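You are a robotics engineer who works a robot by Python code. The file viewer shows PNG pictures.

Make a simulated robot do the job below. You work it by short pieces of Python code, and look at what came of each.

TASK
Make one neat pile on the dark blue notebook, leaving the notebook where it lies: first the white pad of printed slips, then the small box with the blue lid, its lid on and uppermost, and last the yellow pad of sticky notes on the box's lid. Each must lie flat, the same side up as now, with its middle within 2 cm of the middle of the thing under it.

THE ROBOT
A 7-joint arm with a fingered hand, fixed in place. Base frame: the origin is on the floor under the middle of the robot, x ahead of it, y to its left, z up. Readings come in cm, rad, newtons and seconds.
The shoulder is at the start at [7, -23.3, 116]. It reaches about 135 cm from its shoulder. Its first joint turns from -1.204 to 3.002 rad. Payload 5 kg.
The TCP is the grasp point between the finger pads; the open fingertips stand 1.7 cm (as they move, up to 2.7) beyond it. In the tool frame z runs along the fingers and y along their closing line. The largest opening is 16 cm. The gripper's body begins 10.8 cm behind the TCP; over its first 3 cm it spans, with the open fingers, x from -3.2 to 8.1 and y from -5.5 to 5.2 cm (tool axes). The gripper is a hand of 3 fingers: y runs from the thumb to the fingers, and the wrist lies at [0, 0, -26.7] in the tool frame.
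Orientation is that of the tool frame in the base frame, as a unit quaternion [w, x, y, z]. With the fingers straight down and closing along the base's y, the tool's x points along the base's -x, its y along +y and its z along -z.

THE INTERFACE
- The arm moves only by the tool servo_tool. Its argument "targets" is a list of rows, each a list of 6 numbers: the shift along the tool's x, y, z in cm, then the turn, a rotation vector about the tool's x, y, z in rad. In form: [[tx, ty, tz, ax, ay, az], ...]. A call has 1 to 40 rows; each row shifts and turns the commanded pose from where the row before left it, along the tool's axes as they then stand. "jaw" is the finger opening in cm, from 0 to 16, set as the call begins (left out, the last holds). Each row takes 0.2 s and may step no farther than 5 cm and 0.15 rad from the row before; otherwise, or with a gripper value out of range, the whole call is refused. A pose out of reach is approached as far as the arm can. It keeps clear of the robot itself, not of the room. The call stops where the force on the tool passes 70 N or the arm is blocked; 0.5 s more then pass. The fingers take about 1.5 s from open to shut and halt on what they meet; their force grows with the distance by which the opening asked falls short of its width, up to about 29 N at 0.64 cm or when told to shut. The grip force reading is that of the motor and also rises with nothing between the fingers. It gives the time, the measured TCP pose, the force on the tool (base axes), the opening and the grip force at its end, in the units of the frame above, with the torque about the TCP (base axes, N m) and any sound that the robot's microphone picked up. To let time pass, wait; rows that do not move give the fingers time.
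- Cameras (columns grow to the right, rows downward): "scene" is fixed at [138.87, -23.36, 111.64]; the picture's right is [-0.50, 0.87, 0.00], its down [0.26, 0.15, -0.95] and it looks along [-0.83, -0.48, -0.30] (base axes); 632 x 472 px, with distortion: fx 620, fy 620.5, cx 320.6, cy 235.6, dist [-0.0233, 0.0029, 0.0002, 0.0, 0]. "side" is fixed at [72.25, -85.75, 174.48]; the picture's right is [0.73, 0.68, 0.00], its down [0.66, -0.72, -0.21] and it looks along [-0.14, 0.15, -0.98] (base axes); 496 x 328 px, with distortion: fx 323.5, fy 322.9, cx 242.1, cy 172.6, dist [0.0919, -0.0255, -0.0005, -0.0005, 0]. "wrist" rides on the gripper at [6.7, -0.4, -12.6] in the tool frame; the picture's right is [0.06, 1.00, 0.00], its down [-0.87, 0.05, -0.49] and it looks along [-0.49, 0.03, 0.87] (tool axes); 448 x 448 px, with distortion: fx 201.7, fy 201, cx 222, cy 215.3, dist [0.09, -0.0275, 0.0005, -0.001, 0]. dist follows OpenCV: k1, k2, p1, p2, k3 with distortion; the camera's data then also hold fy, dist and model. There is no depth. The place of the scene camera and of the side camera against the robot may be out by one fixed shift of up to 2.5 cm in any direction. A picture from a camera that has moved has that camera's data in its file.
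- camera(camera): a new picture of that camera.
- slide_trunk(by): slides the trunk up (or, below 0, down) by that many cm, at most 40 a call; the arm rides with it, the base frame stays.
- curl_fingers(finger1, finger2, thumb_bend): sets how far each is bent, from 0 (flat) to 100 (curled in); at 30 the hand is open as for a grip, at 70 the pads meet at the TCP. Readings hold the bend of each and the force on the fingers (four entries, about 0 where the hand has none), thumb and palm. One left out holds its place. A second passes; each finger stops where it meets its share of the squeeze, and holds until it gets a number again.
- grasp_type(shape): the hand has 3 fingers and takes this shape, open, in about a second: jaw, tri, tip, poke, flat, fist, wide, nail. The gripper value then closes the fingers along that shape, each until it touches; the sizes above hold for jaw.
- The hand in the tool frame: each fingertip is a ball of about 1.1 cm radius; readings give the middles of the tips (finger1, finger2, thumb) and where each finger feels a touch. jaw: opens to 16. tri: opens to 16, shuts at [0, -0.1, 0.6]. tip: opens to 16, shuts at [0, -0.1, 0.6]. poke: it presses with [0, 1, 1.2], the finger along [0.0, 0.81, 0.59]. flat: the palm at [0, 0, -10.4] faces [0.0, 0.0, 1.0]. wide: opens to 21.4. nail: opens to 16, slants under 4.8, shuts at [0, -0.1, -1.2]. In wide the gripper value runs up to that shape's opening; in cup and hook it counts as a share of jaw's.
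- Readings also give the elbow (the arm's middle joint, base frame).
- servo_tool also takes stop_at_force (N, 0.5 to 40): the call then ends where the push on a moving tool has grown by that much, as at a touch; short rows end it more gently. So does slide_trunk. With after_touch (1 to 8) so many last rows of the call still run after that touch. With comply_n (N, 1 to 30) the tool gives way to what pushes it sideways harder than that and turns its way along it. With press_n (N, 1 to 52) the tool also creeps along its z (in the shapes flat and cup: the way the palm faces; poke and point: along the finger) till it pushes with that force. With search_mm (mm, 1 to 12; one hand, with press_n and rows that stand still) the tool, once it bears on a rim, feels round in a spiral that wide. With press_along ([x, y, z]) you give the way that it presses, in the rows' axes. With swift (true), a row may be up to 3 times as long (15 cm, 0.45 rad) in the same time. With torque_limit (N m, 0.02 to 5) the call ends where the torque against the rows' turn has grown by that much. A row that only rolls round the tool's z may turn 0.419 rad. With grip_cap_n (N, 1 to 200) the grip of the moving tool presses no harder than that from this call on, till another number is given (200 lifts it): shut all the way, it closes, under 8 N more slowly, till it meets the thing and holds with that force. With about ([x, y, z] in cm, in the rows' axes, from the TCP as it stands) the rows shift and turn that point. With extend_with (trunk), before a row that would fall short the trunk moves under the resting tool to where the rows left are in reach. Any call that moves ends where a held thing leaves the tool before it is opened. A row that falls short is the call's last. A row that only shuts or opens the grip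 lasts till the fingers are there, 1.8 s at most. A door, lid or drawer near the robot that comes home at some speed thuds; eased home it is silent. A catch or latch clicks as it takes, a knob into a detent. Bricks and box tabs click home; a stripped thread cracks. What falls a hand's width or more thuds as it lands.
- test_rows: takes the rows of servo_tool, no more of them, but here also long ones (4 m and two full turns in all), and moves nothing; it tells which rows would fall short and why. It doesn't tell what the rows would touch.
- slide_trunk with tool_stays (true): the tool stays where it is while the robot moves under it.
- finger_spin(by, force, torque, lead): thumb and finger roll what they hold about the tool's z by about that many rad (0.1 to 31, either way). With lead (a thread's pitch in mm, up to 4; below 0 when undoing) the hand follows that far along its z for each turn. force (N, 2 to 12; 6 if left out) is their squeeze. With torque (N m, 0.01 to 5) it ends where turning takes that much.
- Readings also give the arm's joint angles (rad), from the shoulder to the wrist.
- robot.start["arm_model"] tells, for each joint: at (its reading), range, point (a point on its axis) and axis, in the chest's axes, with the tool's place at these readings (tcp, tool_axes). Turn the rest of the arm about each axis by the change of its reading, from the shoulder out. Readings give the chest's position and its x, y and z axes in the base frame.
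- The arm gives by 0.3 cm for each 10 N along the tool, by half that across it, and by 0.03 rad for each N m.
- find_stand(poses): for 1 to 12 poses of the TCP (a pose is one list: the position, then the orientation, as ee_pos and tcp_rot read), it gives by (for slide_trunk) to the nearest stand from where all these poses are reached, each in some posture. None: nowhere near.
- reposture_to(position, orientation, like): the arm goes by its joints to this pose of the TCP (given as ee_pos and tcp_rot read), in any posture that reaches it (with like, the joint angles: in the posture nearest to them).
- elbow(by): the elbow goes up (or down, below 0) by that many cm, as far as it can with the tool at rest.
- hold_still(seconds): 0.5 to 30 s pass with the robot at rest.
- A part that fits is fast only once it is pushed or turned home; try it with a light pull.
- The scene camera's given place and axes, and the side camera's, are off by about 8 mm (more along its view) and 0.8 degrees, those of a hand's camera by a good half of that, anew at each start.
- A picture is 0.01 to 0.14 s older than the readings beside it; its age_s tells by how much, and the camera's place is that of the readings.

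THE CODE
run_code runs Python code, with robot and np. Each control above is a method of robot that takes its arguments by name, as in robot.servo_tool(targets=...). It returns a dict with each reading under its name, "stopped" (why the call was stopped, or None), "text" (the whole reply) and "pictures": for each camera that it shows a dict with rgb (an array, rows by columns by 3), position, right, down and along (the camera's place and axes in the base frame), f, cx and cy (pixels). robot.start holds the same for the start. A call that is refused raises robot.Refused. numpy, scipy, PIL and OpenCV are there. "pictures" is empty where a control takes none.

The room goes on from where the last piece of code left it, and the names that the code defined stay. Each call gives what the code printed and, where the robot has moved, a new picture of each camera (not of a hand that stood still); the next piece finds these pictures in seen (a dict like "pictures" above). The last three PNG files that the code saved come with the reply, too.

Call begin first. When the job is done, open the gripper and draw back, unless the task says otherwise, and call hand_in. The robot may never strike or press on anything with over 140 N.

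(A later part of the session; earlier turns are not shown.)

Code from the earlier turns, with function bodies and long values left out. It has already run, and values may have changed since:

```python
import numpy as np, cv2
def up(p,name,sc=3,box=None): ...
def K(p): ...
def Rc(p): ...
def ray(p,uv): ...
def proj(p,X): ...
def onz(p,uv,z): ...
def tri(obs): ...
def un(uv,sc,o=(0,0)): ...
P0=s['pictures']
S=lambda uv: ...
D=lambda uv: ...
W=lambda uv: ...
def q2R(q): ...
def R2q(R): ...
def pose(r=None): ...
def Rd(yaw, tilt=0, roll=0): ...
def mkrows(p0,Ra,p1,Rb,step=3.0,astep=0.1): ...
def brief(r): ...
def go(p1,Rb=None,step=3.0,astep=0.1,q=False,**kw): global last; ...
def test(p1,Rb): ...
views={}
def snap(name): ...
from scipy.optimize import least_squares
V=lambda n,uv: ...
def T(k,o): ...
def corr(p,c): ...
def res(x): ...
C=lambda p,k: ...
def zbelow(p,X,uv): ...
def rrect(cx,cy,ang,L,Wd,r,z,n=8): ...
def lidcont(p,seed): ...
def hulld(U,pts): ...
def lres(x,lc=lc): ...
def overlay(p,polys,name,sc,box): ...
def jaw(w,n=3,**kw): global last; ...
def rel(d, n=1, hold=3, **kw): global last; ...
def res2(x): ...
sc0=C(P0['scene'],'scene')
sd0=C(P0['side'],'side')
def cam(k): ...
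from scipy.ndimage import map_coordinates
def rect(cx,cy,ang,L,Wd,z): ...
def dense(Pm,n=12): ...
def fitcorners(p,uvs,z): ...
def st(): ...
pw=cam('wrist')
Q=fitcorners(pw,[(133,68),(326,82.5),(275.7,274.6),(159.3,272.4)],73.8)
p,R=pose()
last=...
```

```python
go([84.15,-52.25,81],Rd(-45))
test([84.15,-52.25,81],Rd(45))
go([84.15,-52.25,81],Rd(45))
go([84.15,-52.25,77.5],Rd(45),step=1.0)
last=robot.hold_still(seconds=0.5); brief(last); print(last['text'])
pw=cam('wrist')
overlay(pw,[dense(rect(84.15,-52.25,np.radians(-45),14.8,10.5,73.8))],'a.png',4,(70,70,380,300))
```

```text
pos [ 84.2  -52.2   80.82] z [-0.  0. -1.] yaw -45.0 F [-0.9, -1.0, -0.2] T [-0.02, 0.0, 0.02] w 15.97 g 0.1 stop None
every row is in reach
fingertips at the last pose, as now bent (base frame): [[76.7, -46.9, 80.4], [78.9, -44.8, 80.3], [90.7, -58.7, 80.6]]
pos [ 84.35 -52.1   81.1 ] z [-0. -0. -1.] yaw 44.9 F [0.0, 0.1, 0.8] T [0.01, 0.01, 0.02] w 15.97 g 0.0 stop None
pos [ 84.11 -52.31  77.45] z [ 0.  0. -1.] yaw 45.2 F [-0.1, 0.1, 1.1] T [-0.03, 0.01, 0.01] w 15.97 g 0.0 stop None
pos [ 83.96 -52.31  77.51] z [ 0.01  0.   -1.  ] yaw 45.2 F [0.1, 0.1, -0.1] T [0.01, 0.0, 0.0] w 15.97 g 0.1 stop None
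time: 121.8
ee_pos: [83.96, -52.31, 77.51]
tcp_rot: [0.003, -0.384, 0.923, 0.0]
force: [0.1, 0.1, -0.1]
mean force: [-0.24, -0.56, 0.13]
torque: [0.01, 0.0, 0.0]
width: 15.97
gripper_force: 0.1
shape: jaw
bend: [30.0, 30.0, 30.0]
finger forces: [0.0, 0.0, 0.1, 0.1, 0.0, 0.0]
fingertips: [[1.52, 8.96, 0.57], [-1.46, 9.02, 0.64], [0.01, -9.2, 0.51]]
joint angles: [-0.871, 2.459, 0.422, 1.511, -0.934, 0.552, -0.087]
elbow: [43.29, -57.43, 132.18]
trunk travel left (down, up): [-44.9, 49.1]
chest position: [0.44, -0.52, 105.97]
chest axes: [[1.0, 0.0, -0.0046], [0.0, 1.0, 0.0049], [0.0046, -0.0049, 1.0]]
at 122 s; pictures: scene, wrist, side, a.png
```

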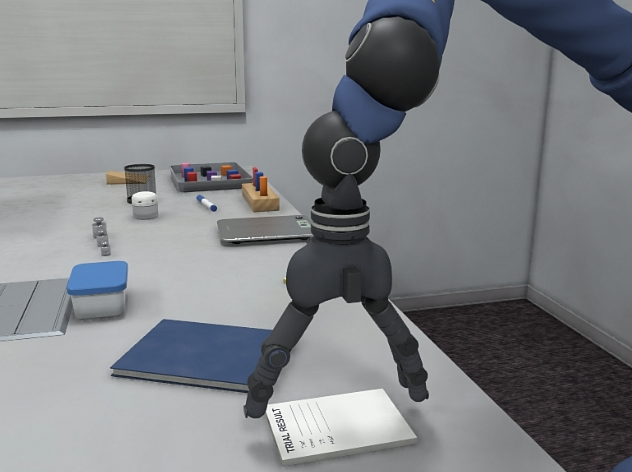

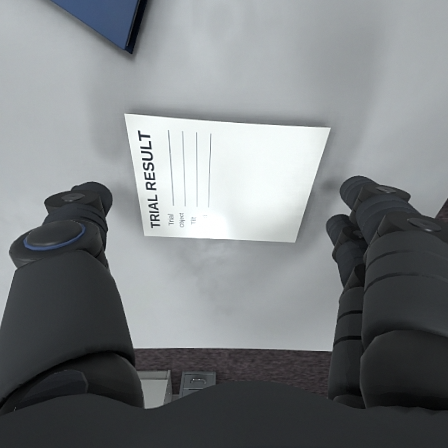

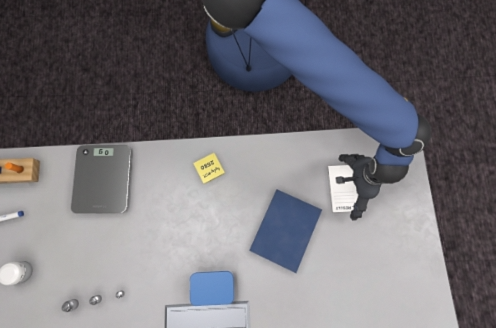

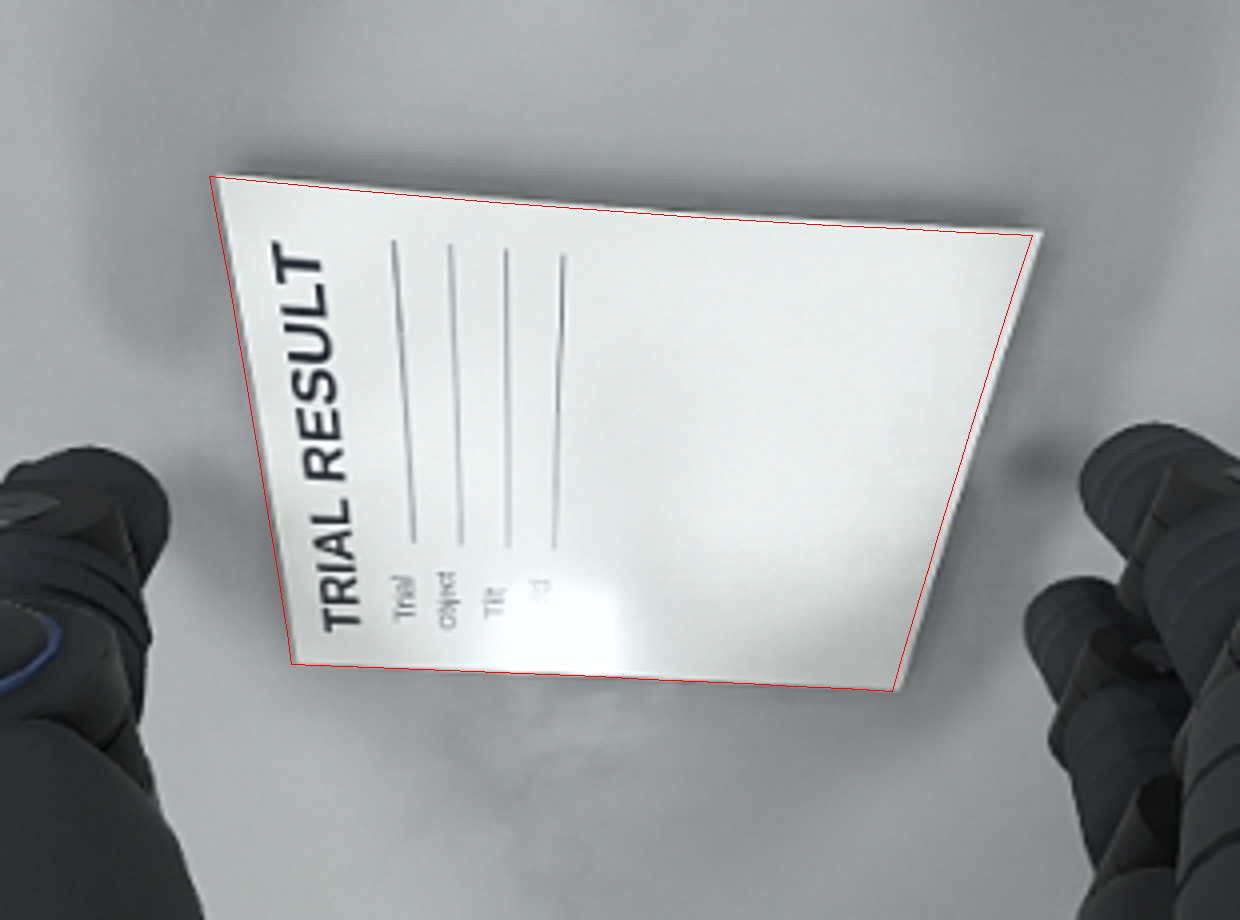

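```python
rel([0,0.05,-2.5],n=5,stop_at_force=5)
last=robot.servo_tool(targets=[[0]*6]*10,press_n=3); brief(last); st()
last=robot.servo_tool(targets=[[0]*6]*10,press_n=3,jaw=12,grip_cap_n=14); brief(last); st()
w0=last['width']
for i in range(6):
    last=robot.servo_tool(targets=[[0,0,-0.2,0,0,0]]+[[0]*6]*2); brief(last); st()
    if last['stopped'] or last['width']<w0-0.4: break
up(cam('scene'),'b.png',6,(235,360,445,472))
```

```text
pos [ 83.97 -52.26  74.85] z [ 0.01  0.   -1.  ] yaw 45.2 F [-0.6, -0.3, 0.7] T [-0.01, 0.02, 0.0] w 15.97 g 0.1 stop None
    ff [0.0, 0.0, 0.0, 0.0, 0.1, 0.1] [[1.52, 8.96, 0.57], [-1.46, 9.02, 0.64], [0.01, -9.2, 0.51]]
pos [ 84.09 -52.27  74.59] z [ 0.01  0.   -1.  ] yaw 45.2 F [0.2, -0.9, 2.9] T [0.0, 0.03, -0.04] w 15.97 g 0.1 stop None
   F [-0.02, -0.23, 1.46] ff [0.9, 0.9, 0.1, 0.0, 1.5, 0.1] 
   tips [[1.46, 9.09, 0.63], [-1.5, 9.1, 0.58], [0.01, -9.2, 0.51]] 
   touch [[1.5, 9.08, 1.48], [-1.53, 9.13, 1.63], [0.11, -9.24, 1.55]]
pos [ 84.07 -52.22  74.82] z [ 0.01  0.   -1.  ] yaw 45.2 F [-1.1, 0.0, 3.3] T [-0.03, -0.03, 0.0] w 14.22 g 14.0 stop None
   F [-0.57, -0.21, 3.64] ff [6.3, 6.4, 0.1, 0.0, 11.4, 0.0] 
   tips [[1.48, 7.95, 0.57], [-1.49, 8.02, 0.78], [0.08, -8.45, 0.58]] 
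   touch [[1.59, 7.32, 0.97], [-1.44, 7.62, 1.12], [0.03, -7.49, 0.87]]
pos [ 84.13 -52.28  74.93] z [ 0.01  0.   -1.  ] yaw 45.3 F [-0.8, 0.1, 1.8] T [-0.16, -0.18, -0.01] w 14.15 g 14.3 stop None
   F [-0.91, 0.08, 0.57] ff [5.7, 4.8, 0.1, 0.0, 9.5, 0.0] 
   tips [[1.48, 7.95, 0.57], [-1.55, 8.0, 0.68], [0.02, -8.29, 0.61]] 
   touch [[1.51, 7.2, 0.88], [-1.44, 7.08, 0.81], [0.02, -7.59, 1.16]]
pos [ 84.02 -52.33  75.3 ] z [ 0.01 -0.   -1.  ] yaw 45.3 F [-0.7, 0.5, 4.3] T [-0.2, -0.23, 0.03] w 13.35 g 5.1 stop None
   F [-0.68, 0.55, 5.73] ff [1.3, 1.0, 0.1, 0.1, 4.2, 0.0] 
   tips [[1.47, 7.36, 0.61], [-1.53, 7.45, 0.68], [-0.06, -7.84, 0.65]] 
   touch [[1.5, 6.87, 1.4], [-1.49, 6.73, 1.47], [0.03, -7.87, 1.52]]
at 130 s; pictures: scene, wrist, side, b.png
```

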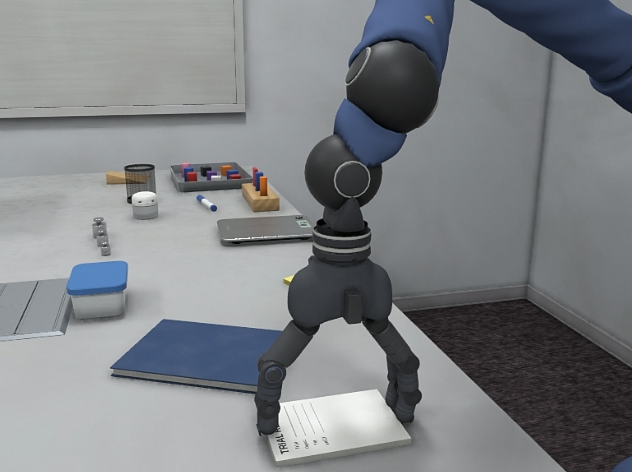

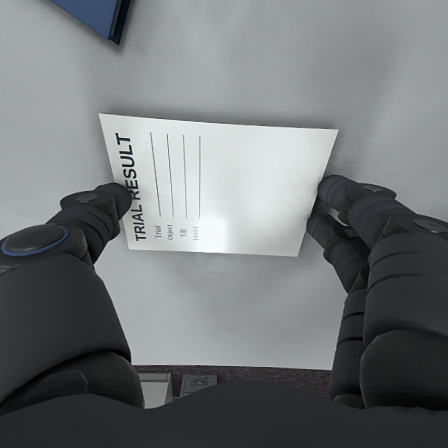

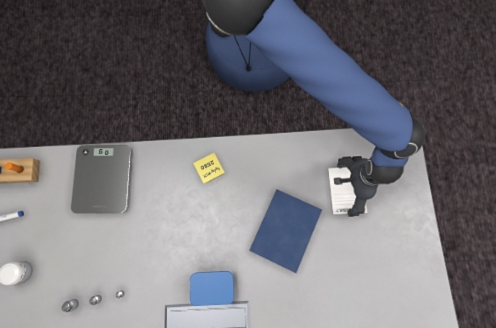

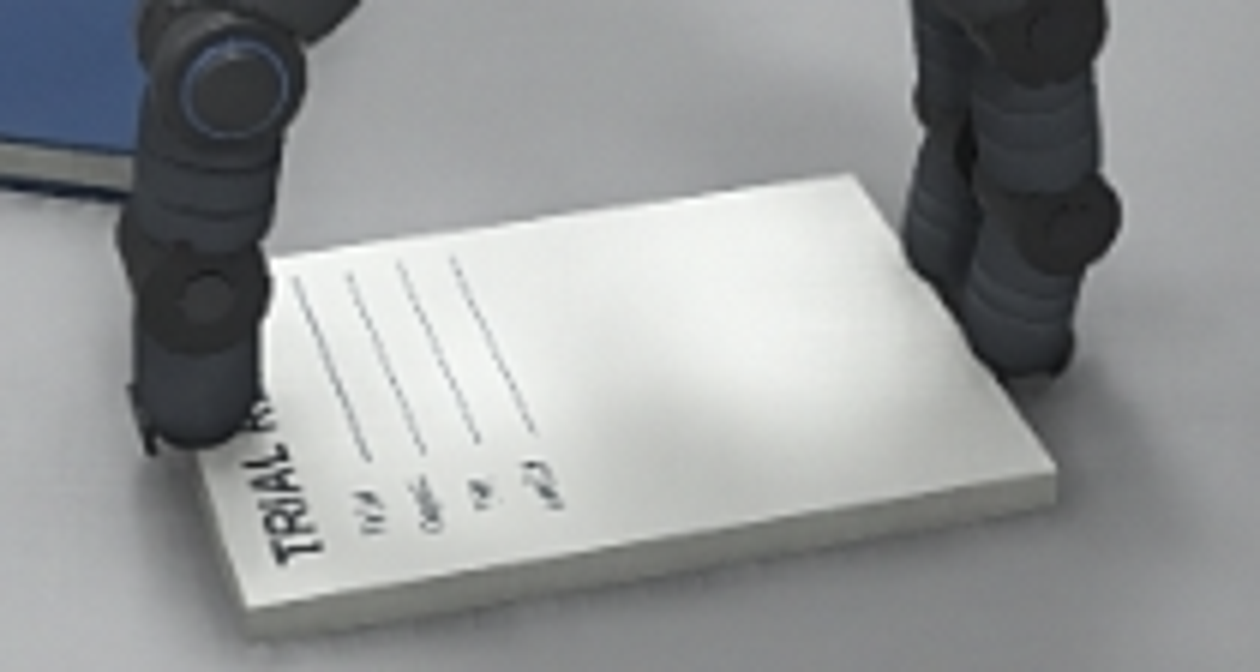

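```python
jaw(16,4,grip_cap_n=200)
rel([0,0,1.2],n=2)
pw=cam('wrist')
def padfit(p,x0,L=14.8,Wd=10.5,z=73.8,show=None,box=(70,70,380,300),chan=None):
    g=(p['rgb'].astype(float).mean(2) if chan is None else chan(p['rgb'].astype(float)))
    x=np.array(x0,float)
    for it,rng in enumerate([9,4,2.5]):
        Pm=rect(*x,L,Wd,z); E=[];I=[]
        for i in range(4):
            for t in np.linspace(.08,.92,14):
                X=Pm[i]+t*(Pm[(i+1)%4]-Pm[i]); u=proj(p,[X,X+.01*(Pm[(i+1)%4]-Pm[i])]); d=u[1]-u[0]; n=np.array([d[1],-d[0]])/np.linalg.norm(d)
                if n@(u[0]-proj(p,[Pm.mean(0)])[0])<0:n=-n
                ss=np.arange(-rng,rng+.01,.25); pr=map_coordinates(g,[u[0,1]+ss*n[1],u[0,0]+ss*n[0]],order=1,mode='nearest')
                gr=pr[:-4]-pr[4:]; k=gr.argmax()
                if gr[k]>8: E.append(onz(p,u[0]+ss[k+2]*n,z)[:2]); I.append(i)
        E=np.array(E);I=np.array(I)
        def f(x):
            Pm=rect(*x,L,Wd,z)[:,:2]; A=Pm[I];e=Pm[(I+1)%4]-A; e/=np.linalg.norm(e,axis=1)[:,None]
            return (E-A)[:,0]*e[:,1]-(E-A)[:,1]*e[:,0]
        o=least_squares(f,x,loss='cauchy',f_scale=.06); x=o.x
    print('fit',x[:2],'ang %.1f'%np.degrees(x[2]),'n',len(E),'med',np.median(np.abs(o.fun)).round(3))
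    if show: overlay(p,[dense(rect(*x,L,Wd,z))],show,4,box)
    return x
xp=padfit(pw,[84.3,-52.5,np.radians(-45)],show='a.png')
p,R=pose(); print('in tool',(np.r_[xp[:2],73.8]-p)@R)
```

```text
pos [ 83.91 -52.37  76.27] z [-0. -0. -1.] yaw 45.3 F [-0.2, 0.5, -0.1] T [0.01, 0.01, -0.03] w 15.94 g 0.1 stop None
    ff [0.0, 0.1, 0.1, 0.0, 0.1, 0.0] [[1.46, 8.95, 0.54], [-1.51, 9.12, 0.75], [0.02, -9.28, 0.48]]
fit [ 84.68 -52.72] ang -44.7 n 56 med 0.05
in tool [-0.3  -0.79  2.47]
at 133 s; pictures: scene, wrist, side, a.png
```

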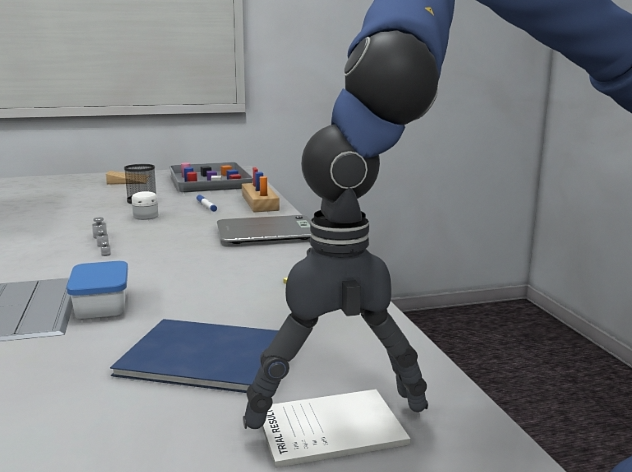

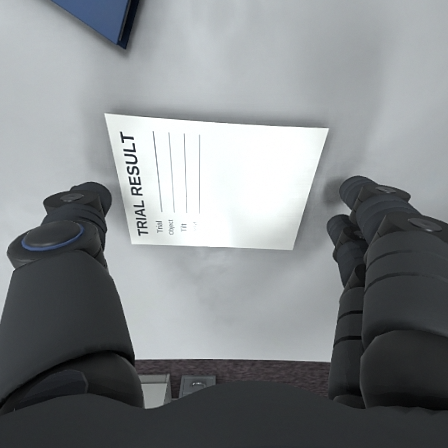

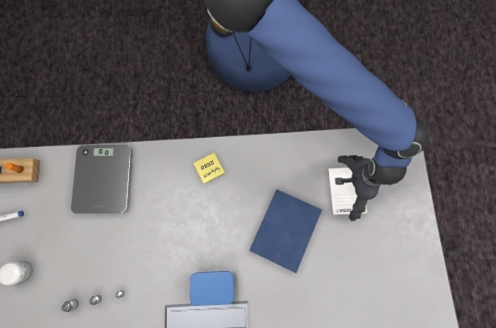

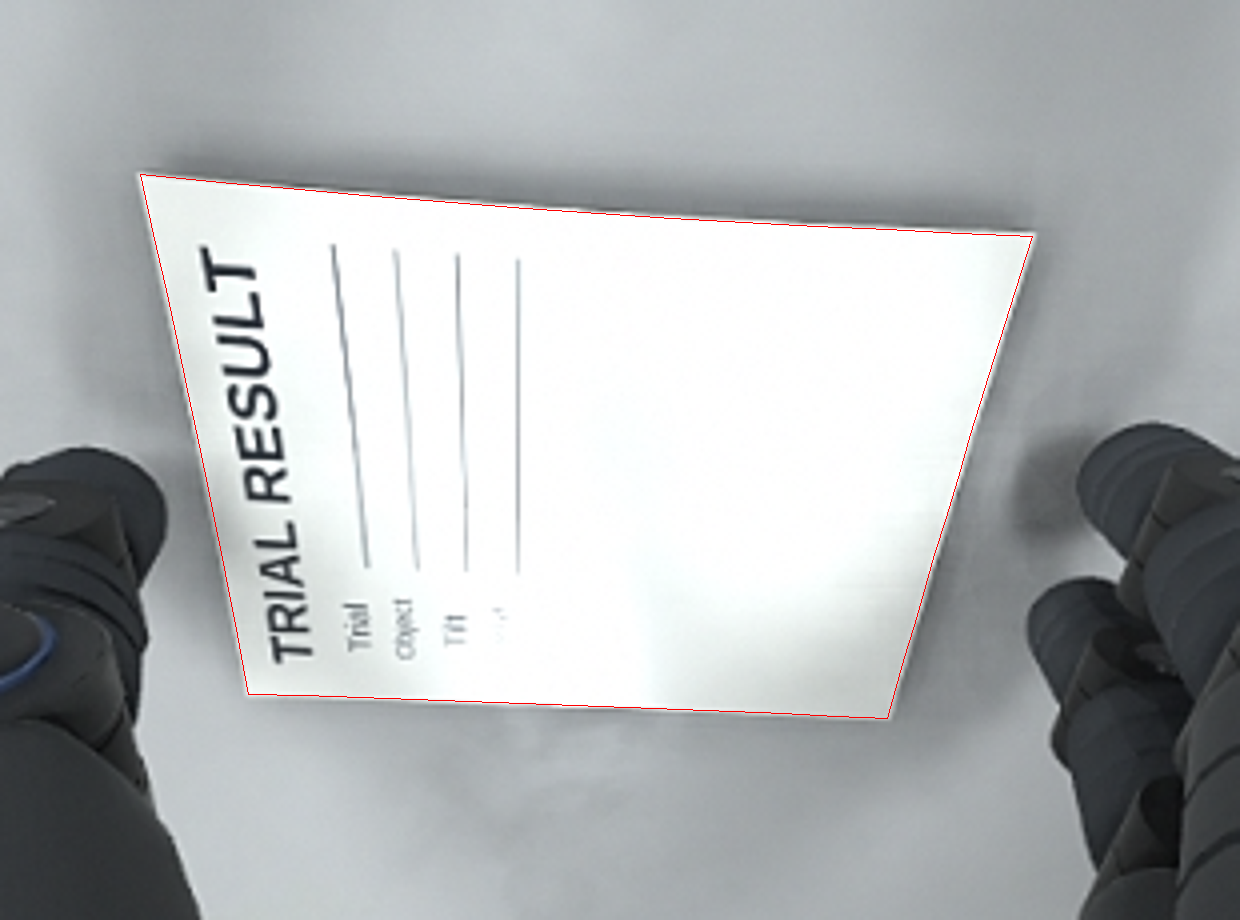

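```python
def trel(d,n=1,hold=2,rv=(0,0,0),**kw):
    global last
    last=robot.servo_tool(targets=[[float(x)/n for x in list(d)+list(rv)]]*n+[[0]*6]*hold,**kw); brief(last); return last
trel([-0.3,-0.8,0],2)
trel([0,0,1.3],3,stop_at_force=5)
last=robot.servo_tool(targets=[[0]*6]*10,press_n=6); brief(last); st()
last=robot.servo_tool(targets=[[0]*6]*8,press_n=8,jaw=13,grip_cap_n=4); brief(last); st()
last=robot.servo_tool(targets=[[0]*6]*8,press_n=10); brief(last); st()
last=robot.servo_tool(targets=[[0]*6]*8,press_n=10,jaw=13,grip_cap_n=9); brief(last); st()
up(cam('scene'),'b.png',6,(235,360,445,472))
```

```text
pos [ 84.9  -52.64  76.27] z [-0. -0. -1.] yaw 45.3 F [-0.1, -0.1, 0.0] T [0.0, 0.02, -0.01] w 15.94 g 0.0 stop None
pos [ 84.79 -52.58  75.01] z [-0. -0. -1.] yaw 45.3 F [1.1, 0.6, 0.2] T [-0.03, -0.03, 0.0] w 15.94 g 0.1 stop None
pos [ 84.83 -52.66  74.56] z [ 0.  0. -1.] yaw 45.3 F [-1.7, -1.0, 6.0] T [0.02, 0.07, 0.08] w 15.93 g 0.1 stop None
   F [0.5, 0.07, 4.48] ff [2.2, 1.3, 0.0, 0.0, 2.0, 0.0] 
   tips [[1.53, 9.09, 0.68], [-1.41, 9.1, 0.63], [0.02, -9.28, 0.48]] 
   touch [[1.51, 9.12, 1.59], [-1.51, 9.1, 1.48], [0.02, -9.24, 1.49]]
pos [ 84.91 -52.49  74.54] z [-0.  0. -1.] yaw 45.5 F [0.1, 0.7, 9.1] T [0.14, 0.2, -0.01] w 14.47 g 3.9 stop None
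   F [-0.33, 0.19, 7.93] ff [4.6, 3.0, 0.1, 0.0, 5.0, 0.0] 
   tips [[1.47, 8.47, 0.7], [-1.47, 8.21, 0.55], [-0.01, -8.49, 0.44]] 
   touch [[1.47, 8.92, 1.59], [-1.47, 8.0, 1.23], [0.05, -8.49, 1.35]]
pos [ 84.91 -52.49  74.54] z [-0.  0. -1.] yaw 45.5 F [-0.9, -0.1, 12.1] T [0.12, 0.18, 0.03] w 14.46 g 4.0 stop None
   F [-0.76, 0.2, 9.61] ff [5.1, 3.4, 0.1, 0.0, 6.2, 0.1] 
   tips [[1.47, 8.47, 0.7], [-1.47, 8.21, 0.55], [-0.01, -8.49, 0.44]] 
   touch [[1.5, 9.01, 1.61], [-1.48, 8.18, 1.19], [-0.01, -8.67, 1.32]]
pos [ 84.9  -52.48  74.56] z [-0.  0. -1.] yaw 45.5 F [-1.4, 1.0, 9.3] T [0.09, 0.11, -0.01] w 14.34 g 9.2 stop None
   F [-0.97, 0.72, 10.28] ff [4.9, 5.4, 0.0, 0.1, 8.1, 0.0] 
   tips [[1.51, 8.27, 0.65], [-1.53, 8.06, 0.61], [-0.03, -8.39, 0.53]] 
   touch [[1.44, 8.61, 1.52], [-1.58, 7.75, 1.1], [0.02, -8.06, 1.11]]
at 144 s; pictures: scene, wrist, side, b.png
```

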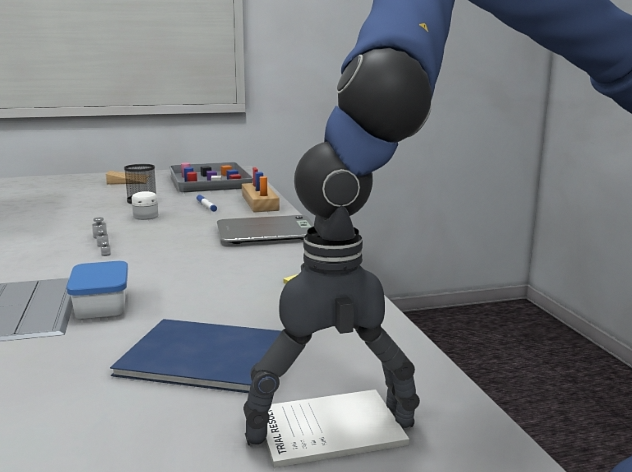

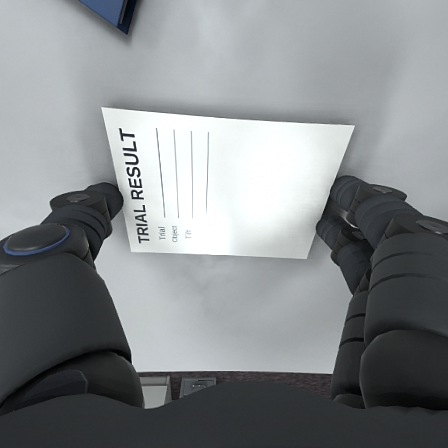

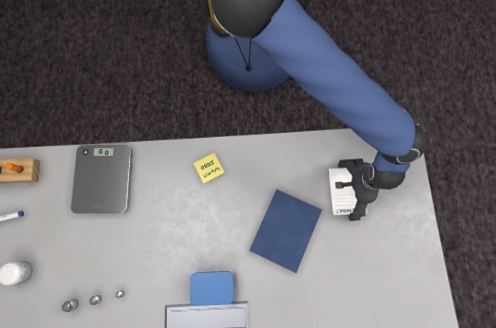

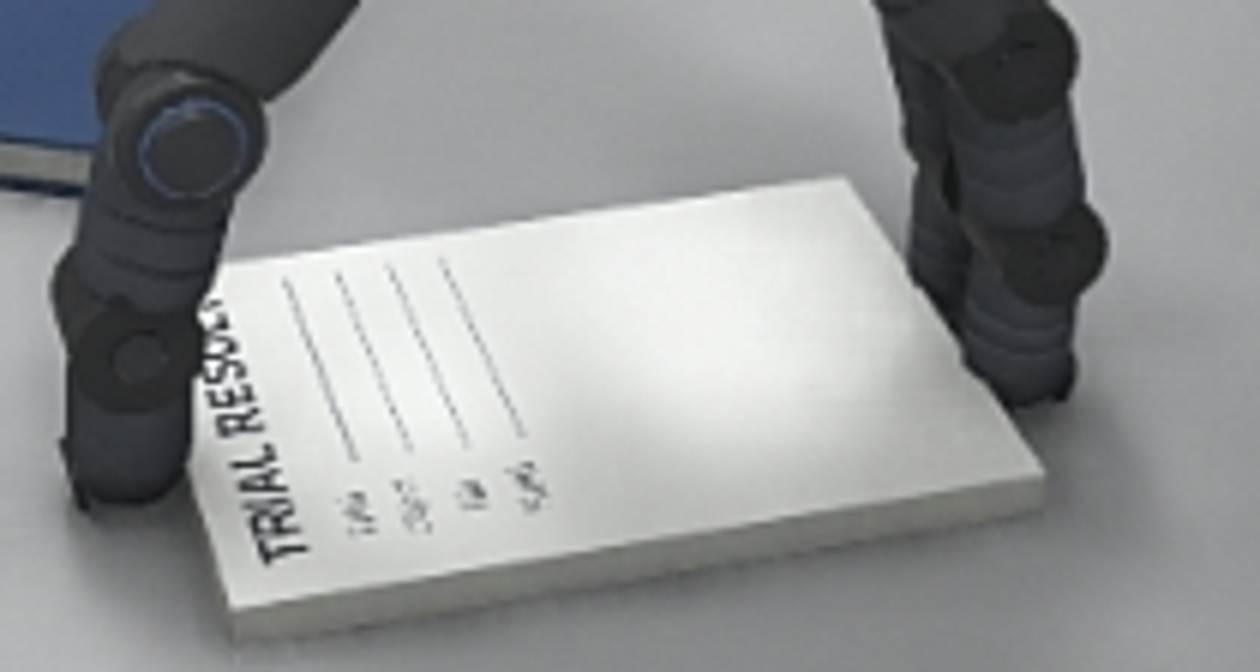

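```python
w0=last['width']
for i in range(8):
    last=robot.servo_tool(targets=[[0,0,-0.2,0,0,0]]+[[0]*6]*2); brief(last); st()
    if last['stopped'] or last['width']<w0-0.5: break
up(cam('scene'),'b.png',6,(235,360,445,472))
```

```text
pos [ 84.89 -52.48  74.57] z [-0. -0. -1.] yaw 45.5 F [-0.7, 0.0, 6.7] T [0.04, 0.12, 0.02] w 14.3 g 9.0 stop None
   F [-0.65, 0.22, 7.13] ff [5.3, 5.2, 0.0, 0.1, 7.6, 0.0] 
   tips [[1.51, 8.13, 0.6], [-1.53, 8.06, 0.61], [-0.03, -8.39, 0.53]] 
   touch [[1.55, 8.41, 1.42], [-1.41, 7.54, 1.06], [-0.02, -7.72, 1.02]]
pos [ 85.02 -52.62  74.68] z [-0. -0. -1.] yaw 45.5 F [0.0, 0.7, 2.8] T [-0.02, 0.07, -0.02] w 14.29 g 9.4 stop None
   F [0.44, 1.08, 3.23] ff [4.0, 4.3, 0.1, 0.0, 6.7, 0.0] 
   tips [[1.5, 8.25, 0.69], [-1.53, 8.06, 0.61], [-0.03, -8.39, 0.53]] 
   touch [[1.46, 8.03, 1.25], [-1.55, 7.34, 0.76], [0.0, -7.45, 0.93]]
pos [ 85.   -52.67  74.71] z [-0. -0. -1.] yaw 45.3 F [0.4, 1.1, -0.2] T [-0.04, 0.0, -0.03] w 14.27 g 9.4 stop None
   F [-0.17, 0.27, 1.24] ff [3.3, 3.9, 0.1, 0.1, 6.5, 0.1] 
   tips [[1.5, 8.25, 0.69], [-1.53, 8.06, 0.61], [-0.03, -8.39, 0.53]] 
   touch [[1.49, 7.46, 0.96], [-1.51, 7.29, 0.8], [0.04, -7.47, 0.9]]
pos [ 84.84 -52.63  75.  ] z [ 0. -0. -1.] yaw 45.4 F [-0.7, 0.6, 1.6] T [-0.12, -0.12, 0.03] w 14.09 g 5.1 stop None
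   F [-0.32, 0.35, 1.33] ff [1.3, 2.6, 0.1, 0.1, 3.6, 0.0] 
   tips [[1.52, 8.0, 0.76], [-1.58, 7.99, 0.74], [-0.07, -8.34, 0.45]] 
   touch [[1.51, 7.05, 0.94], [-1.46, 7.1, 0.89], [0.08, -7.77, 1.17]]
pos [ 84.98 -52.62  75.26] z [ 0.   -0.01 -1.  ] yaw 45.3 F [-1.0, -0.4, 3.8] T [-0.27, -0.26, -0.01] w 13.87 g 9.3 stop None
   F [-0.56, 0.1, 2.14] ff [2.0, 2.5, 0.0, 0.1, 4.9, 0.1] 
   tips [[1.53, 7.95, 0.68], [-1.59, 7.88, 0.58], [0.02, -8.13, 0.61]] 
   touch [[1.5, 6.98, 0.91], [-1.44, 7.03, 0.93], [-0.04, -7.85, 1.52]]
pos [ 84.72 -52.72  75.33] z [ 0.   -0.01 -1.  ] yaw 45.3 F [0.9, -0.7, 0.0] T [-0.02, -0.07, -0.01] w 12.61 g 1.5 stop None
   F [0.33, 0.36, 1.54] ff [0.0, 0.1, 0.1, 0.1, 0.6, 0.1] 
   tips [[1.57, 7.41, 0.65], [-1.48, 7.41, 0.62], [0.03, -7.56, 0.53]] 
   touch [None, None, [0.02, -7.46, 1.57]]
at 149 s; pictures: scene, wrist, side, b.png
```

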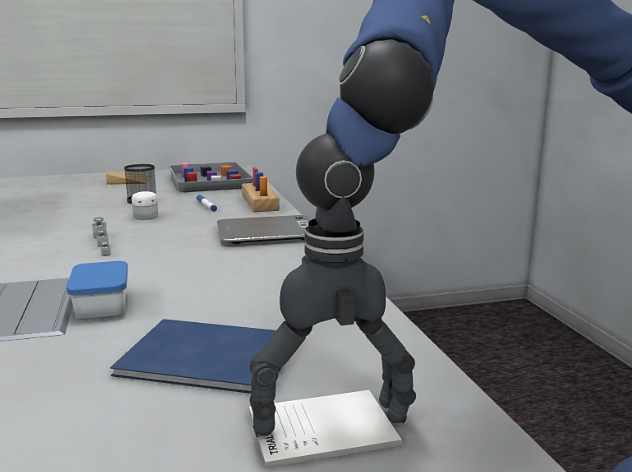

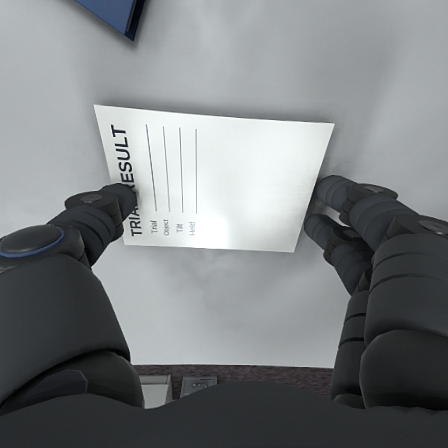

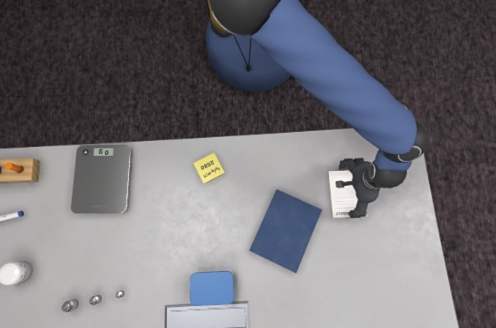

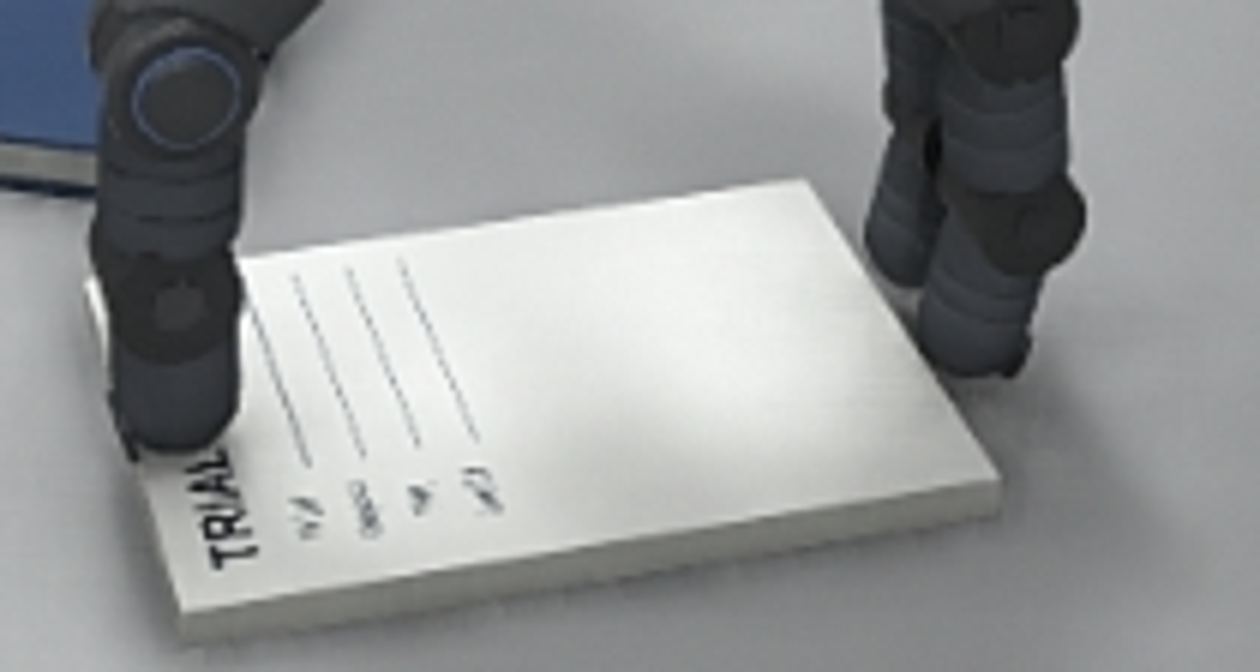

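```python
trel([0,0,-1.5],2)
jaw(16,4,grip_cap_n=200)
pw=cam('wrist')
xp=padfit(pw,[85.6,-53.6,np.radians(-45)],show='a.png')
uo=np.array([1,-1,0])/2**.5; ua=np.array([1,1,0])/2**.5   # outward, along the edge
def uv_(X): return np.array([X[:2]@uo[:2],X[:2]@ua[:2]])
print('pad',uv_(xp))
g=P0['side']['rgb'].astype(float).mean(2)
for u in range(150,420,40):
    col=g[115:150,u]; k=np.argmax(col>(col[:4].mean()+col[-4:].mean())/2); m=(col[:4].mean()+col[-4:].mean())/2
    v=115+k-1+(m-col[k-1])/(col[k]-col[k-1]); print('side edge',uv_(onz(sd0,(u,v),72.95)))
for uv in [(410,325),(470,385),(550,462)]:
    g=P0['scene']['rgb'].astype(float).mean(2); row=g[uv[1],uv[0]-20:uv[0]+20]; m=(row[:4].mean()+row[-4:].mean())/2; k=np.argmax(row<m)
    print('scene edge',uv_(onz(sc0,(uv[0]-20+k-.5,uv[1]),72.95)))
v1=C(views['v1']['p'],'wrist')
for uv in [(800,3),(1110,24)]: print('v1',uv_(onz(v1,un(uv,2.5),72.95)))
v4=C(views['v4']['p'],'wrist')
for uv in [(99,10),(140,290),(173,470)]: print('v4',uv_(onz(v4,un(uv,2.5),72.95)))
```

```text
pos [ 84.77 -52.7   75.36] z [-0. -0. -1.] yaw 45.4 F [0.2, -0.6, 0.0] T [-0.01, -0.02, -0.02] w 12.92 g 0.1 stop stopped in row 1: the held thing left the tool; the commanded pose is now the measured one
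fit [ 85.19 -53.5 ] ang -45.1 n 56 med 0.017
pad [98.07 22.41]
side edge [ 77.78 -40.48]
side edge [ 77.57 -27.33]
side edge [ 77.15 -14.01]
side edge [76.97 -0.64]
side edge [76.58 12.7 ]
side edge [76.36 25.89]
side edge [76.08 38.86]
scene edge [76.91 -0.33]
scene edge [76.49 18.33]
scene edge [76.18 34.42]
v1 [76.9   3.93]
v1 [76.61 18.  ]
v4 [76.47 25.13]
v4 [76.43 14.7 ]
v4 [76.71  4.82]
at 151 s; pictures: scene, wrist, side, a.png
```

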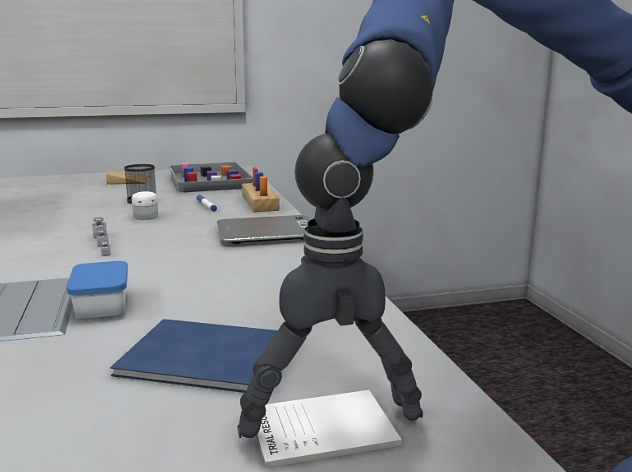

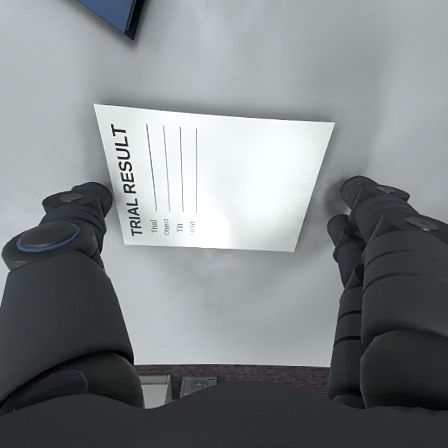

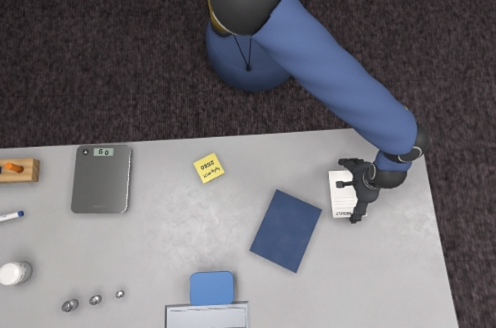

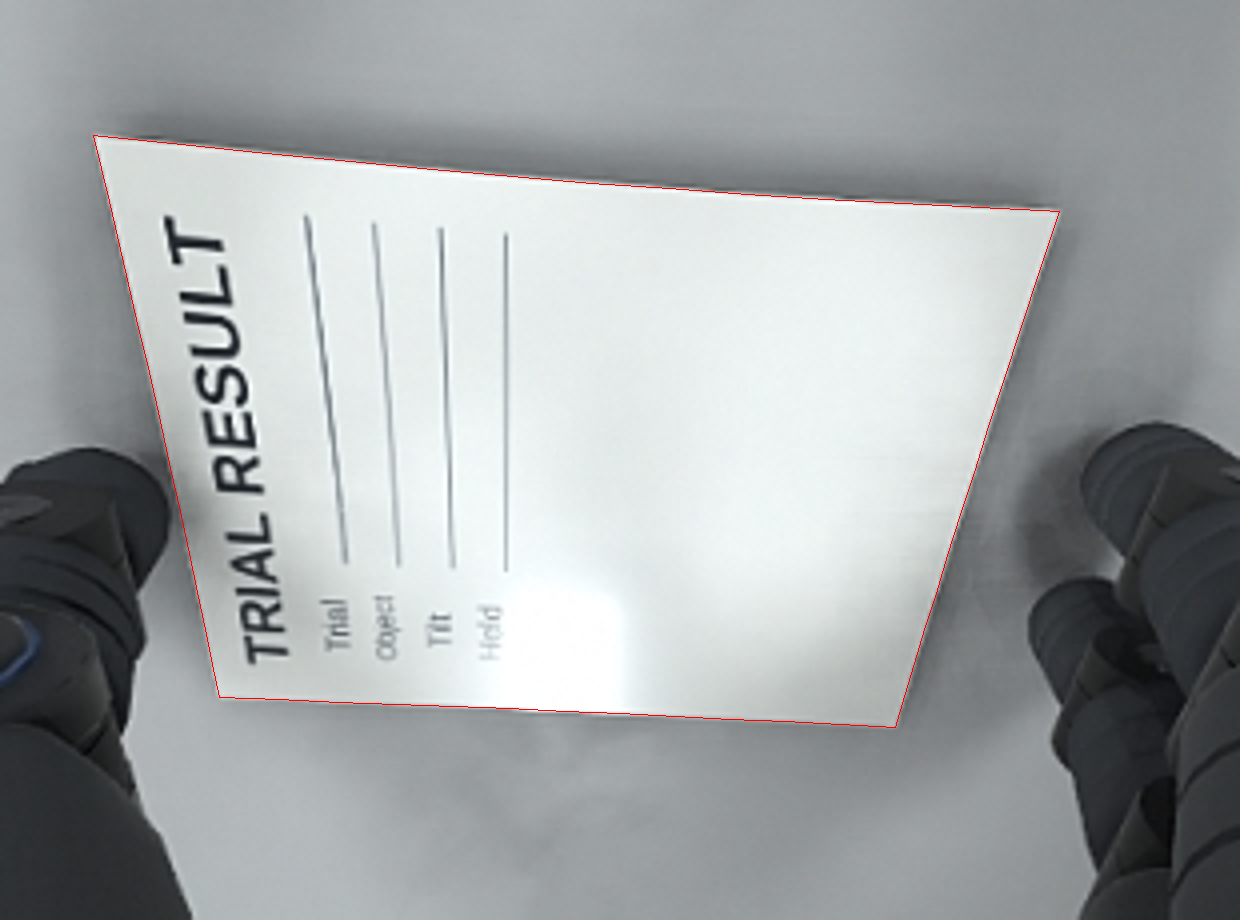

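```python
p,R=pose(); d=(np.r_[xp[:2],73.8]-p)@R; print(d)
trel([d[0],d[1]+0.05,0],2)
p,R=pose(); trel([0,0,p[2]-74.85],3,stop_at_force=4)
last=robot.servo_tool(targets=[[0]*6]*6,jaw=14.3,grip_cap_n=3); brief(last); st()
for i in range(3):
    p,R=pose()
    rel(-uo*4+np.array([0,0,np.clip(74.85-p[2],-.15,.15)]),n=6,hold=1,stop_at_force=10); print(last.get('touch'))
    if last['stopped']: break
pw=cam('wrist'); p,R=pose()
xp=padfit(pw,[p[0],p[1],np.radians(-45)],show='a.png'); print(uv_(xp),(np.r_[xp[:2],73.8]-p)@R)
```

```text
[ 0.27 -0.86  1.56]
pos [ 85.1  -53.43  75.33] z [-0. -0. -1.] yaw 45.4 F [-0.1, -0.6, 0.4] T [0.02, -0.03, 0.0] w 15.85 g 0.1 stop None
pos [ 85.06 -53.37  74.98] z [-0. -0. -1.] yaw 45.2 F [0.4, -0.3, 0.1] T [-0.05, 0.0, -0.01] w 15.85 g 0.0 stop None
pos [ 85.06 -53.37  75.  ] z [ 0. -0. -1.] yaw 45.2 F [-0.6, 0.6, 0.5] T [-0.02, 0.0, 0.02] w 14.35 g 3.2 stop None
   F [0.06, -0.13, 0.43] ff [0.9, 0.7, 0.1, 0.1, 1.8, 0.0] 
   tips [[1.47, 8.07, 0.7], [-1.48, 8.12, 0.67], [-0.01, -8.33, 0.47]] 
   touch [[1.49, 7.37, 1.17], [-1.48, 7.32, 1.2], [0.0, -7.41, 1.15]]
pos [ 82.32 -50.55  74.98] z [ 0.   -0.01 -1.  ] yaw 45.2 F [-0.6, -0.8, 1.1] T [-0.1, -0.1, 0.0] w 14.27 g 0.4 stop None
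    ff [0.1, 0.0, 0.1, 0.0, 1.6, 0.1] [[1.54, 8.02, 0.57], [-1.48, 8.12, 0.67], [0.04, -8.5, 0.48]]
[None, None, [0.05, -7.71, 1.13]]
pos [ 79.52 -47.68  74.65] z [ 0.   -0.01 -1.  ] yaw 45.2 F [1.8, -0.7, 1.4] T [-0.12, -0.11, -0.01] w 14.28 g 0.5 stop None
    ff [0.1, 0.2, 0.0, 0.0, 2.4, 0.0] [[1.54, 8.02, 0.57], [-1.47, 8.08, 0.62], [-0.06, -8.6, 0.47]]
[[1.51, 7.13, 0.92], None, [0.05, -7.71, 1.0]]
pos [ 76.46 -44.88  75.02] z [ 0.  0. -1.] yaw 45.4 F [-0.2, 0.4, -0.1] T [-0.02, -0.04, 0.0] w 14.26 g 0.4 stop None
    ff [0.3, 0.2, 0.0, 0.0, 1.0, 0.0] [[1.54, 8.02, 0.57], [-1.47, 8.08, 0.62], [-0.12, -8.46, 0.48]]
[None, None, [-0.02, -7.6, 1.12]]
fit [ 76.62 -44.97] ang -44.8 n 56 med 0.049
[85.97 22.38] [-0.05 -0.17  1.22]
at 162 s; pictures: scene, wrist, side, a.png
```

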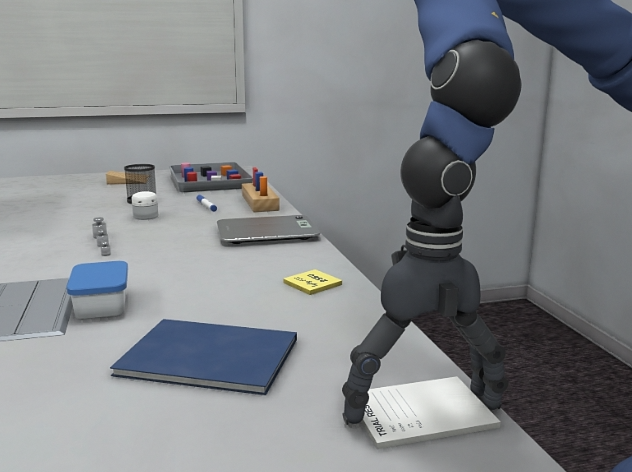

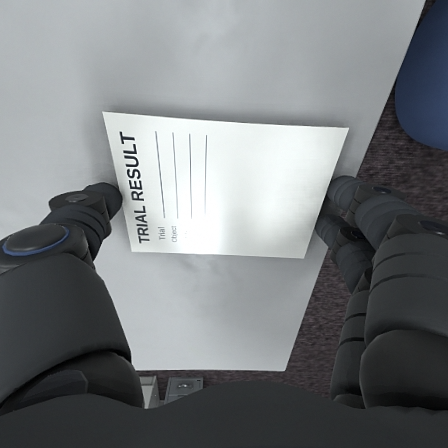

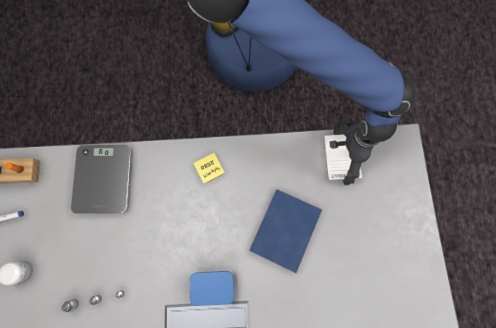

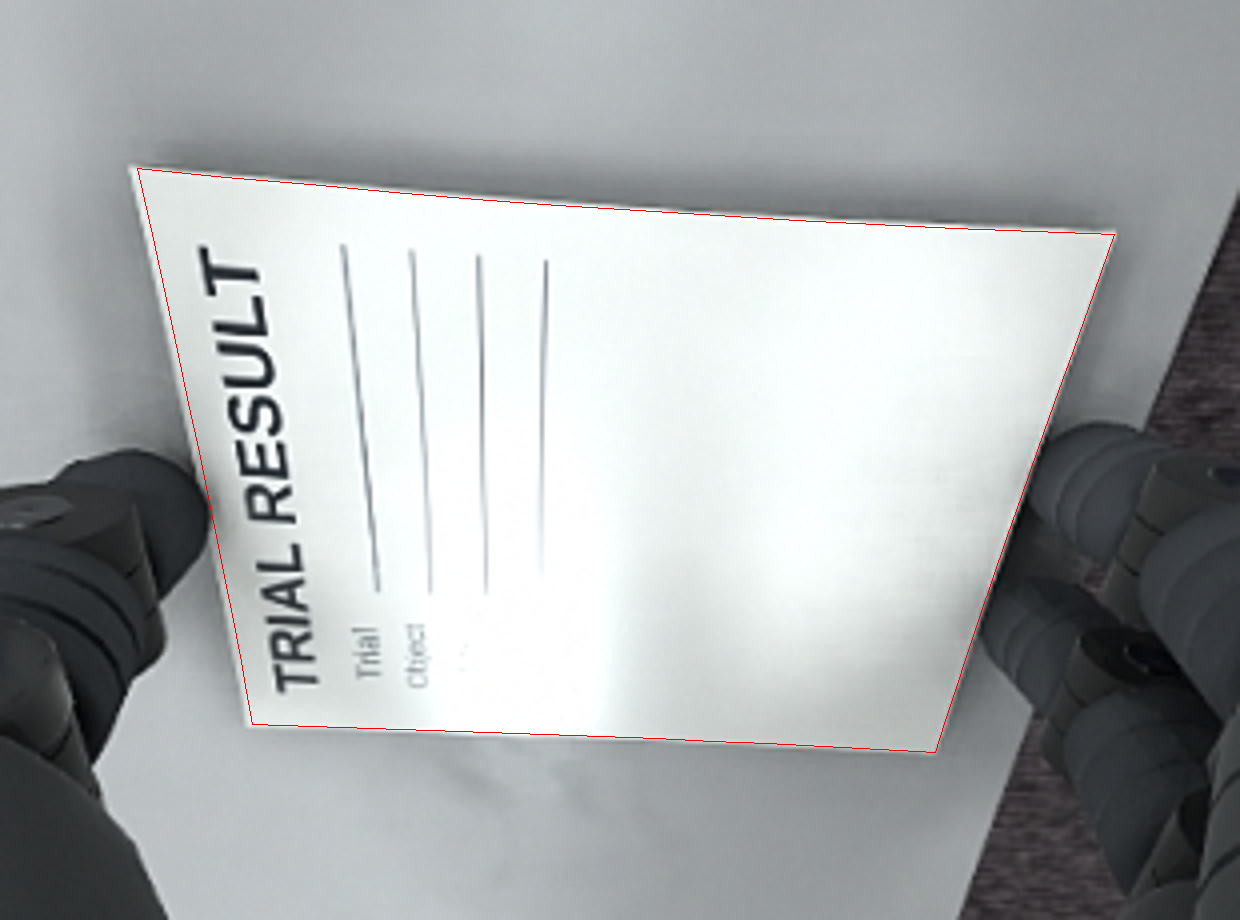

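```python
rel(-uo*3.2+np.array([0,0,-0.1]),n=5,hold=2,stop_at_force=10)
jaw(16,4,grip_cap_n=200)
pw=cam('wrist'); p,R=pose()
xp=padfit(pw,[p[0],p[1],np.radians(-45)],show='a.png'); d=(np.r_[xp[:2],73.8]-p)@R; print(uv_(xp),d)
# thumb ball 0.15 from the pad's end
trel([d[0],d[1]+0.6,-0.25],2,rv=(np.radians(2.2),0,0))
last=robot.servo_tool(targets=[[0]*6]*12,press_n=3); brief(last); st()
p,R=pose(); print('tips base',np.array(last['fingertips'])@R.T+p)
pw=cam('wrist'); xp=padfit(pw,xp,show='a.png'); print((np.r_[xp[:2],73.8]-p)@R)
up(cam('scene'),'b.png',6,(335,340,545,472))
```

```text
pos [ 74.33 -42.75  74.74] z [ 0.   -0.01 -1.  ] yaw 45.4 F [0.6, 0.3, 2.3] T [-0.08, -0.08, 0.02] w 14.25 g 0.5 stop None
    ff [0.4, 0.3, 0.0, 0.1, 1.7, 0.0] [[1.54, 8.02, 0.57], [-1.47, 8.08, 0.62], [-0.12, -8.46, 0.48]]
fit [ 74.55 -42.76] ang -44.6 n 56 med 0.057
[82.95 22.48] [-0.07 -0.17  0.9 ]
pos [ 74.2  -42.34  75.04] z [ 0.03 -0.03 -1.  ] yaw 45.3 F [-0.2, -0.1, -0.6] T [0.0, 0.01, 0.0] w 15.93 g 0.0 stop None
pos [ 74.16 -42.35  74.02] z [ 0.03 -0.03 -1.  ] yaw 45.3 F [-1.4, 0.6, 2.9] T [-0.19, -0.14, 0.0] w 15.93 g 0.1 stop None
   F [-0.16, -0.2, 0.61] ff [0.0, 0.0, 0.0, 0.1, 2.6, 0.1] 
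   tips [[1.5, 8.97, 0.5], [-1.49, 9.07, 0.63], [-0.06, -9.14, 0.57]] 
   touch [None, None, [0.07, -9.23, 1.51]]
tips base [[ 66.75 -37.13  73.12]
 [ 68.79 -34.93  72.99]
 [ 80.71 -48.75  73.86]]
fit [ 74.49 -42.95] ang -44.8 n 56 med 0.047
[ 0.19 -0.64  0.25]
at 170 s; pictures: scene, wrist, side, a.png, b.png
```

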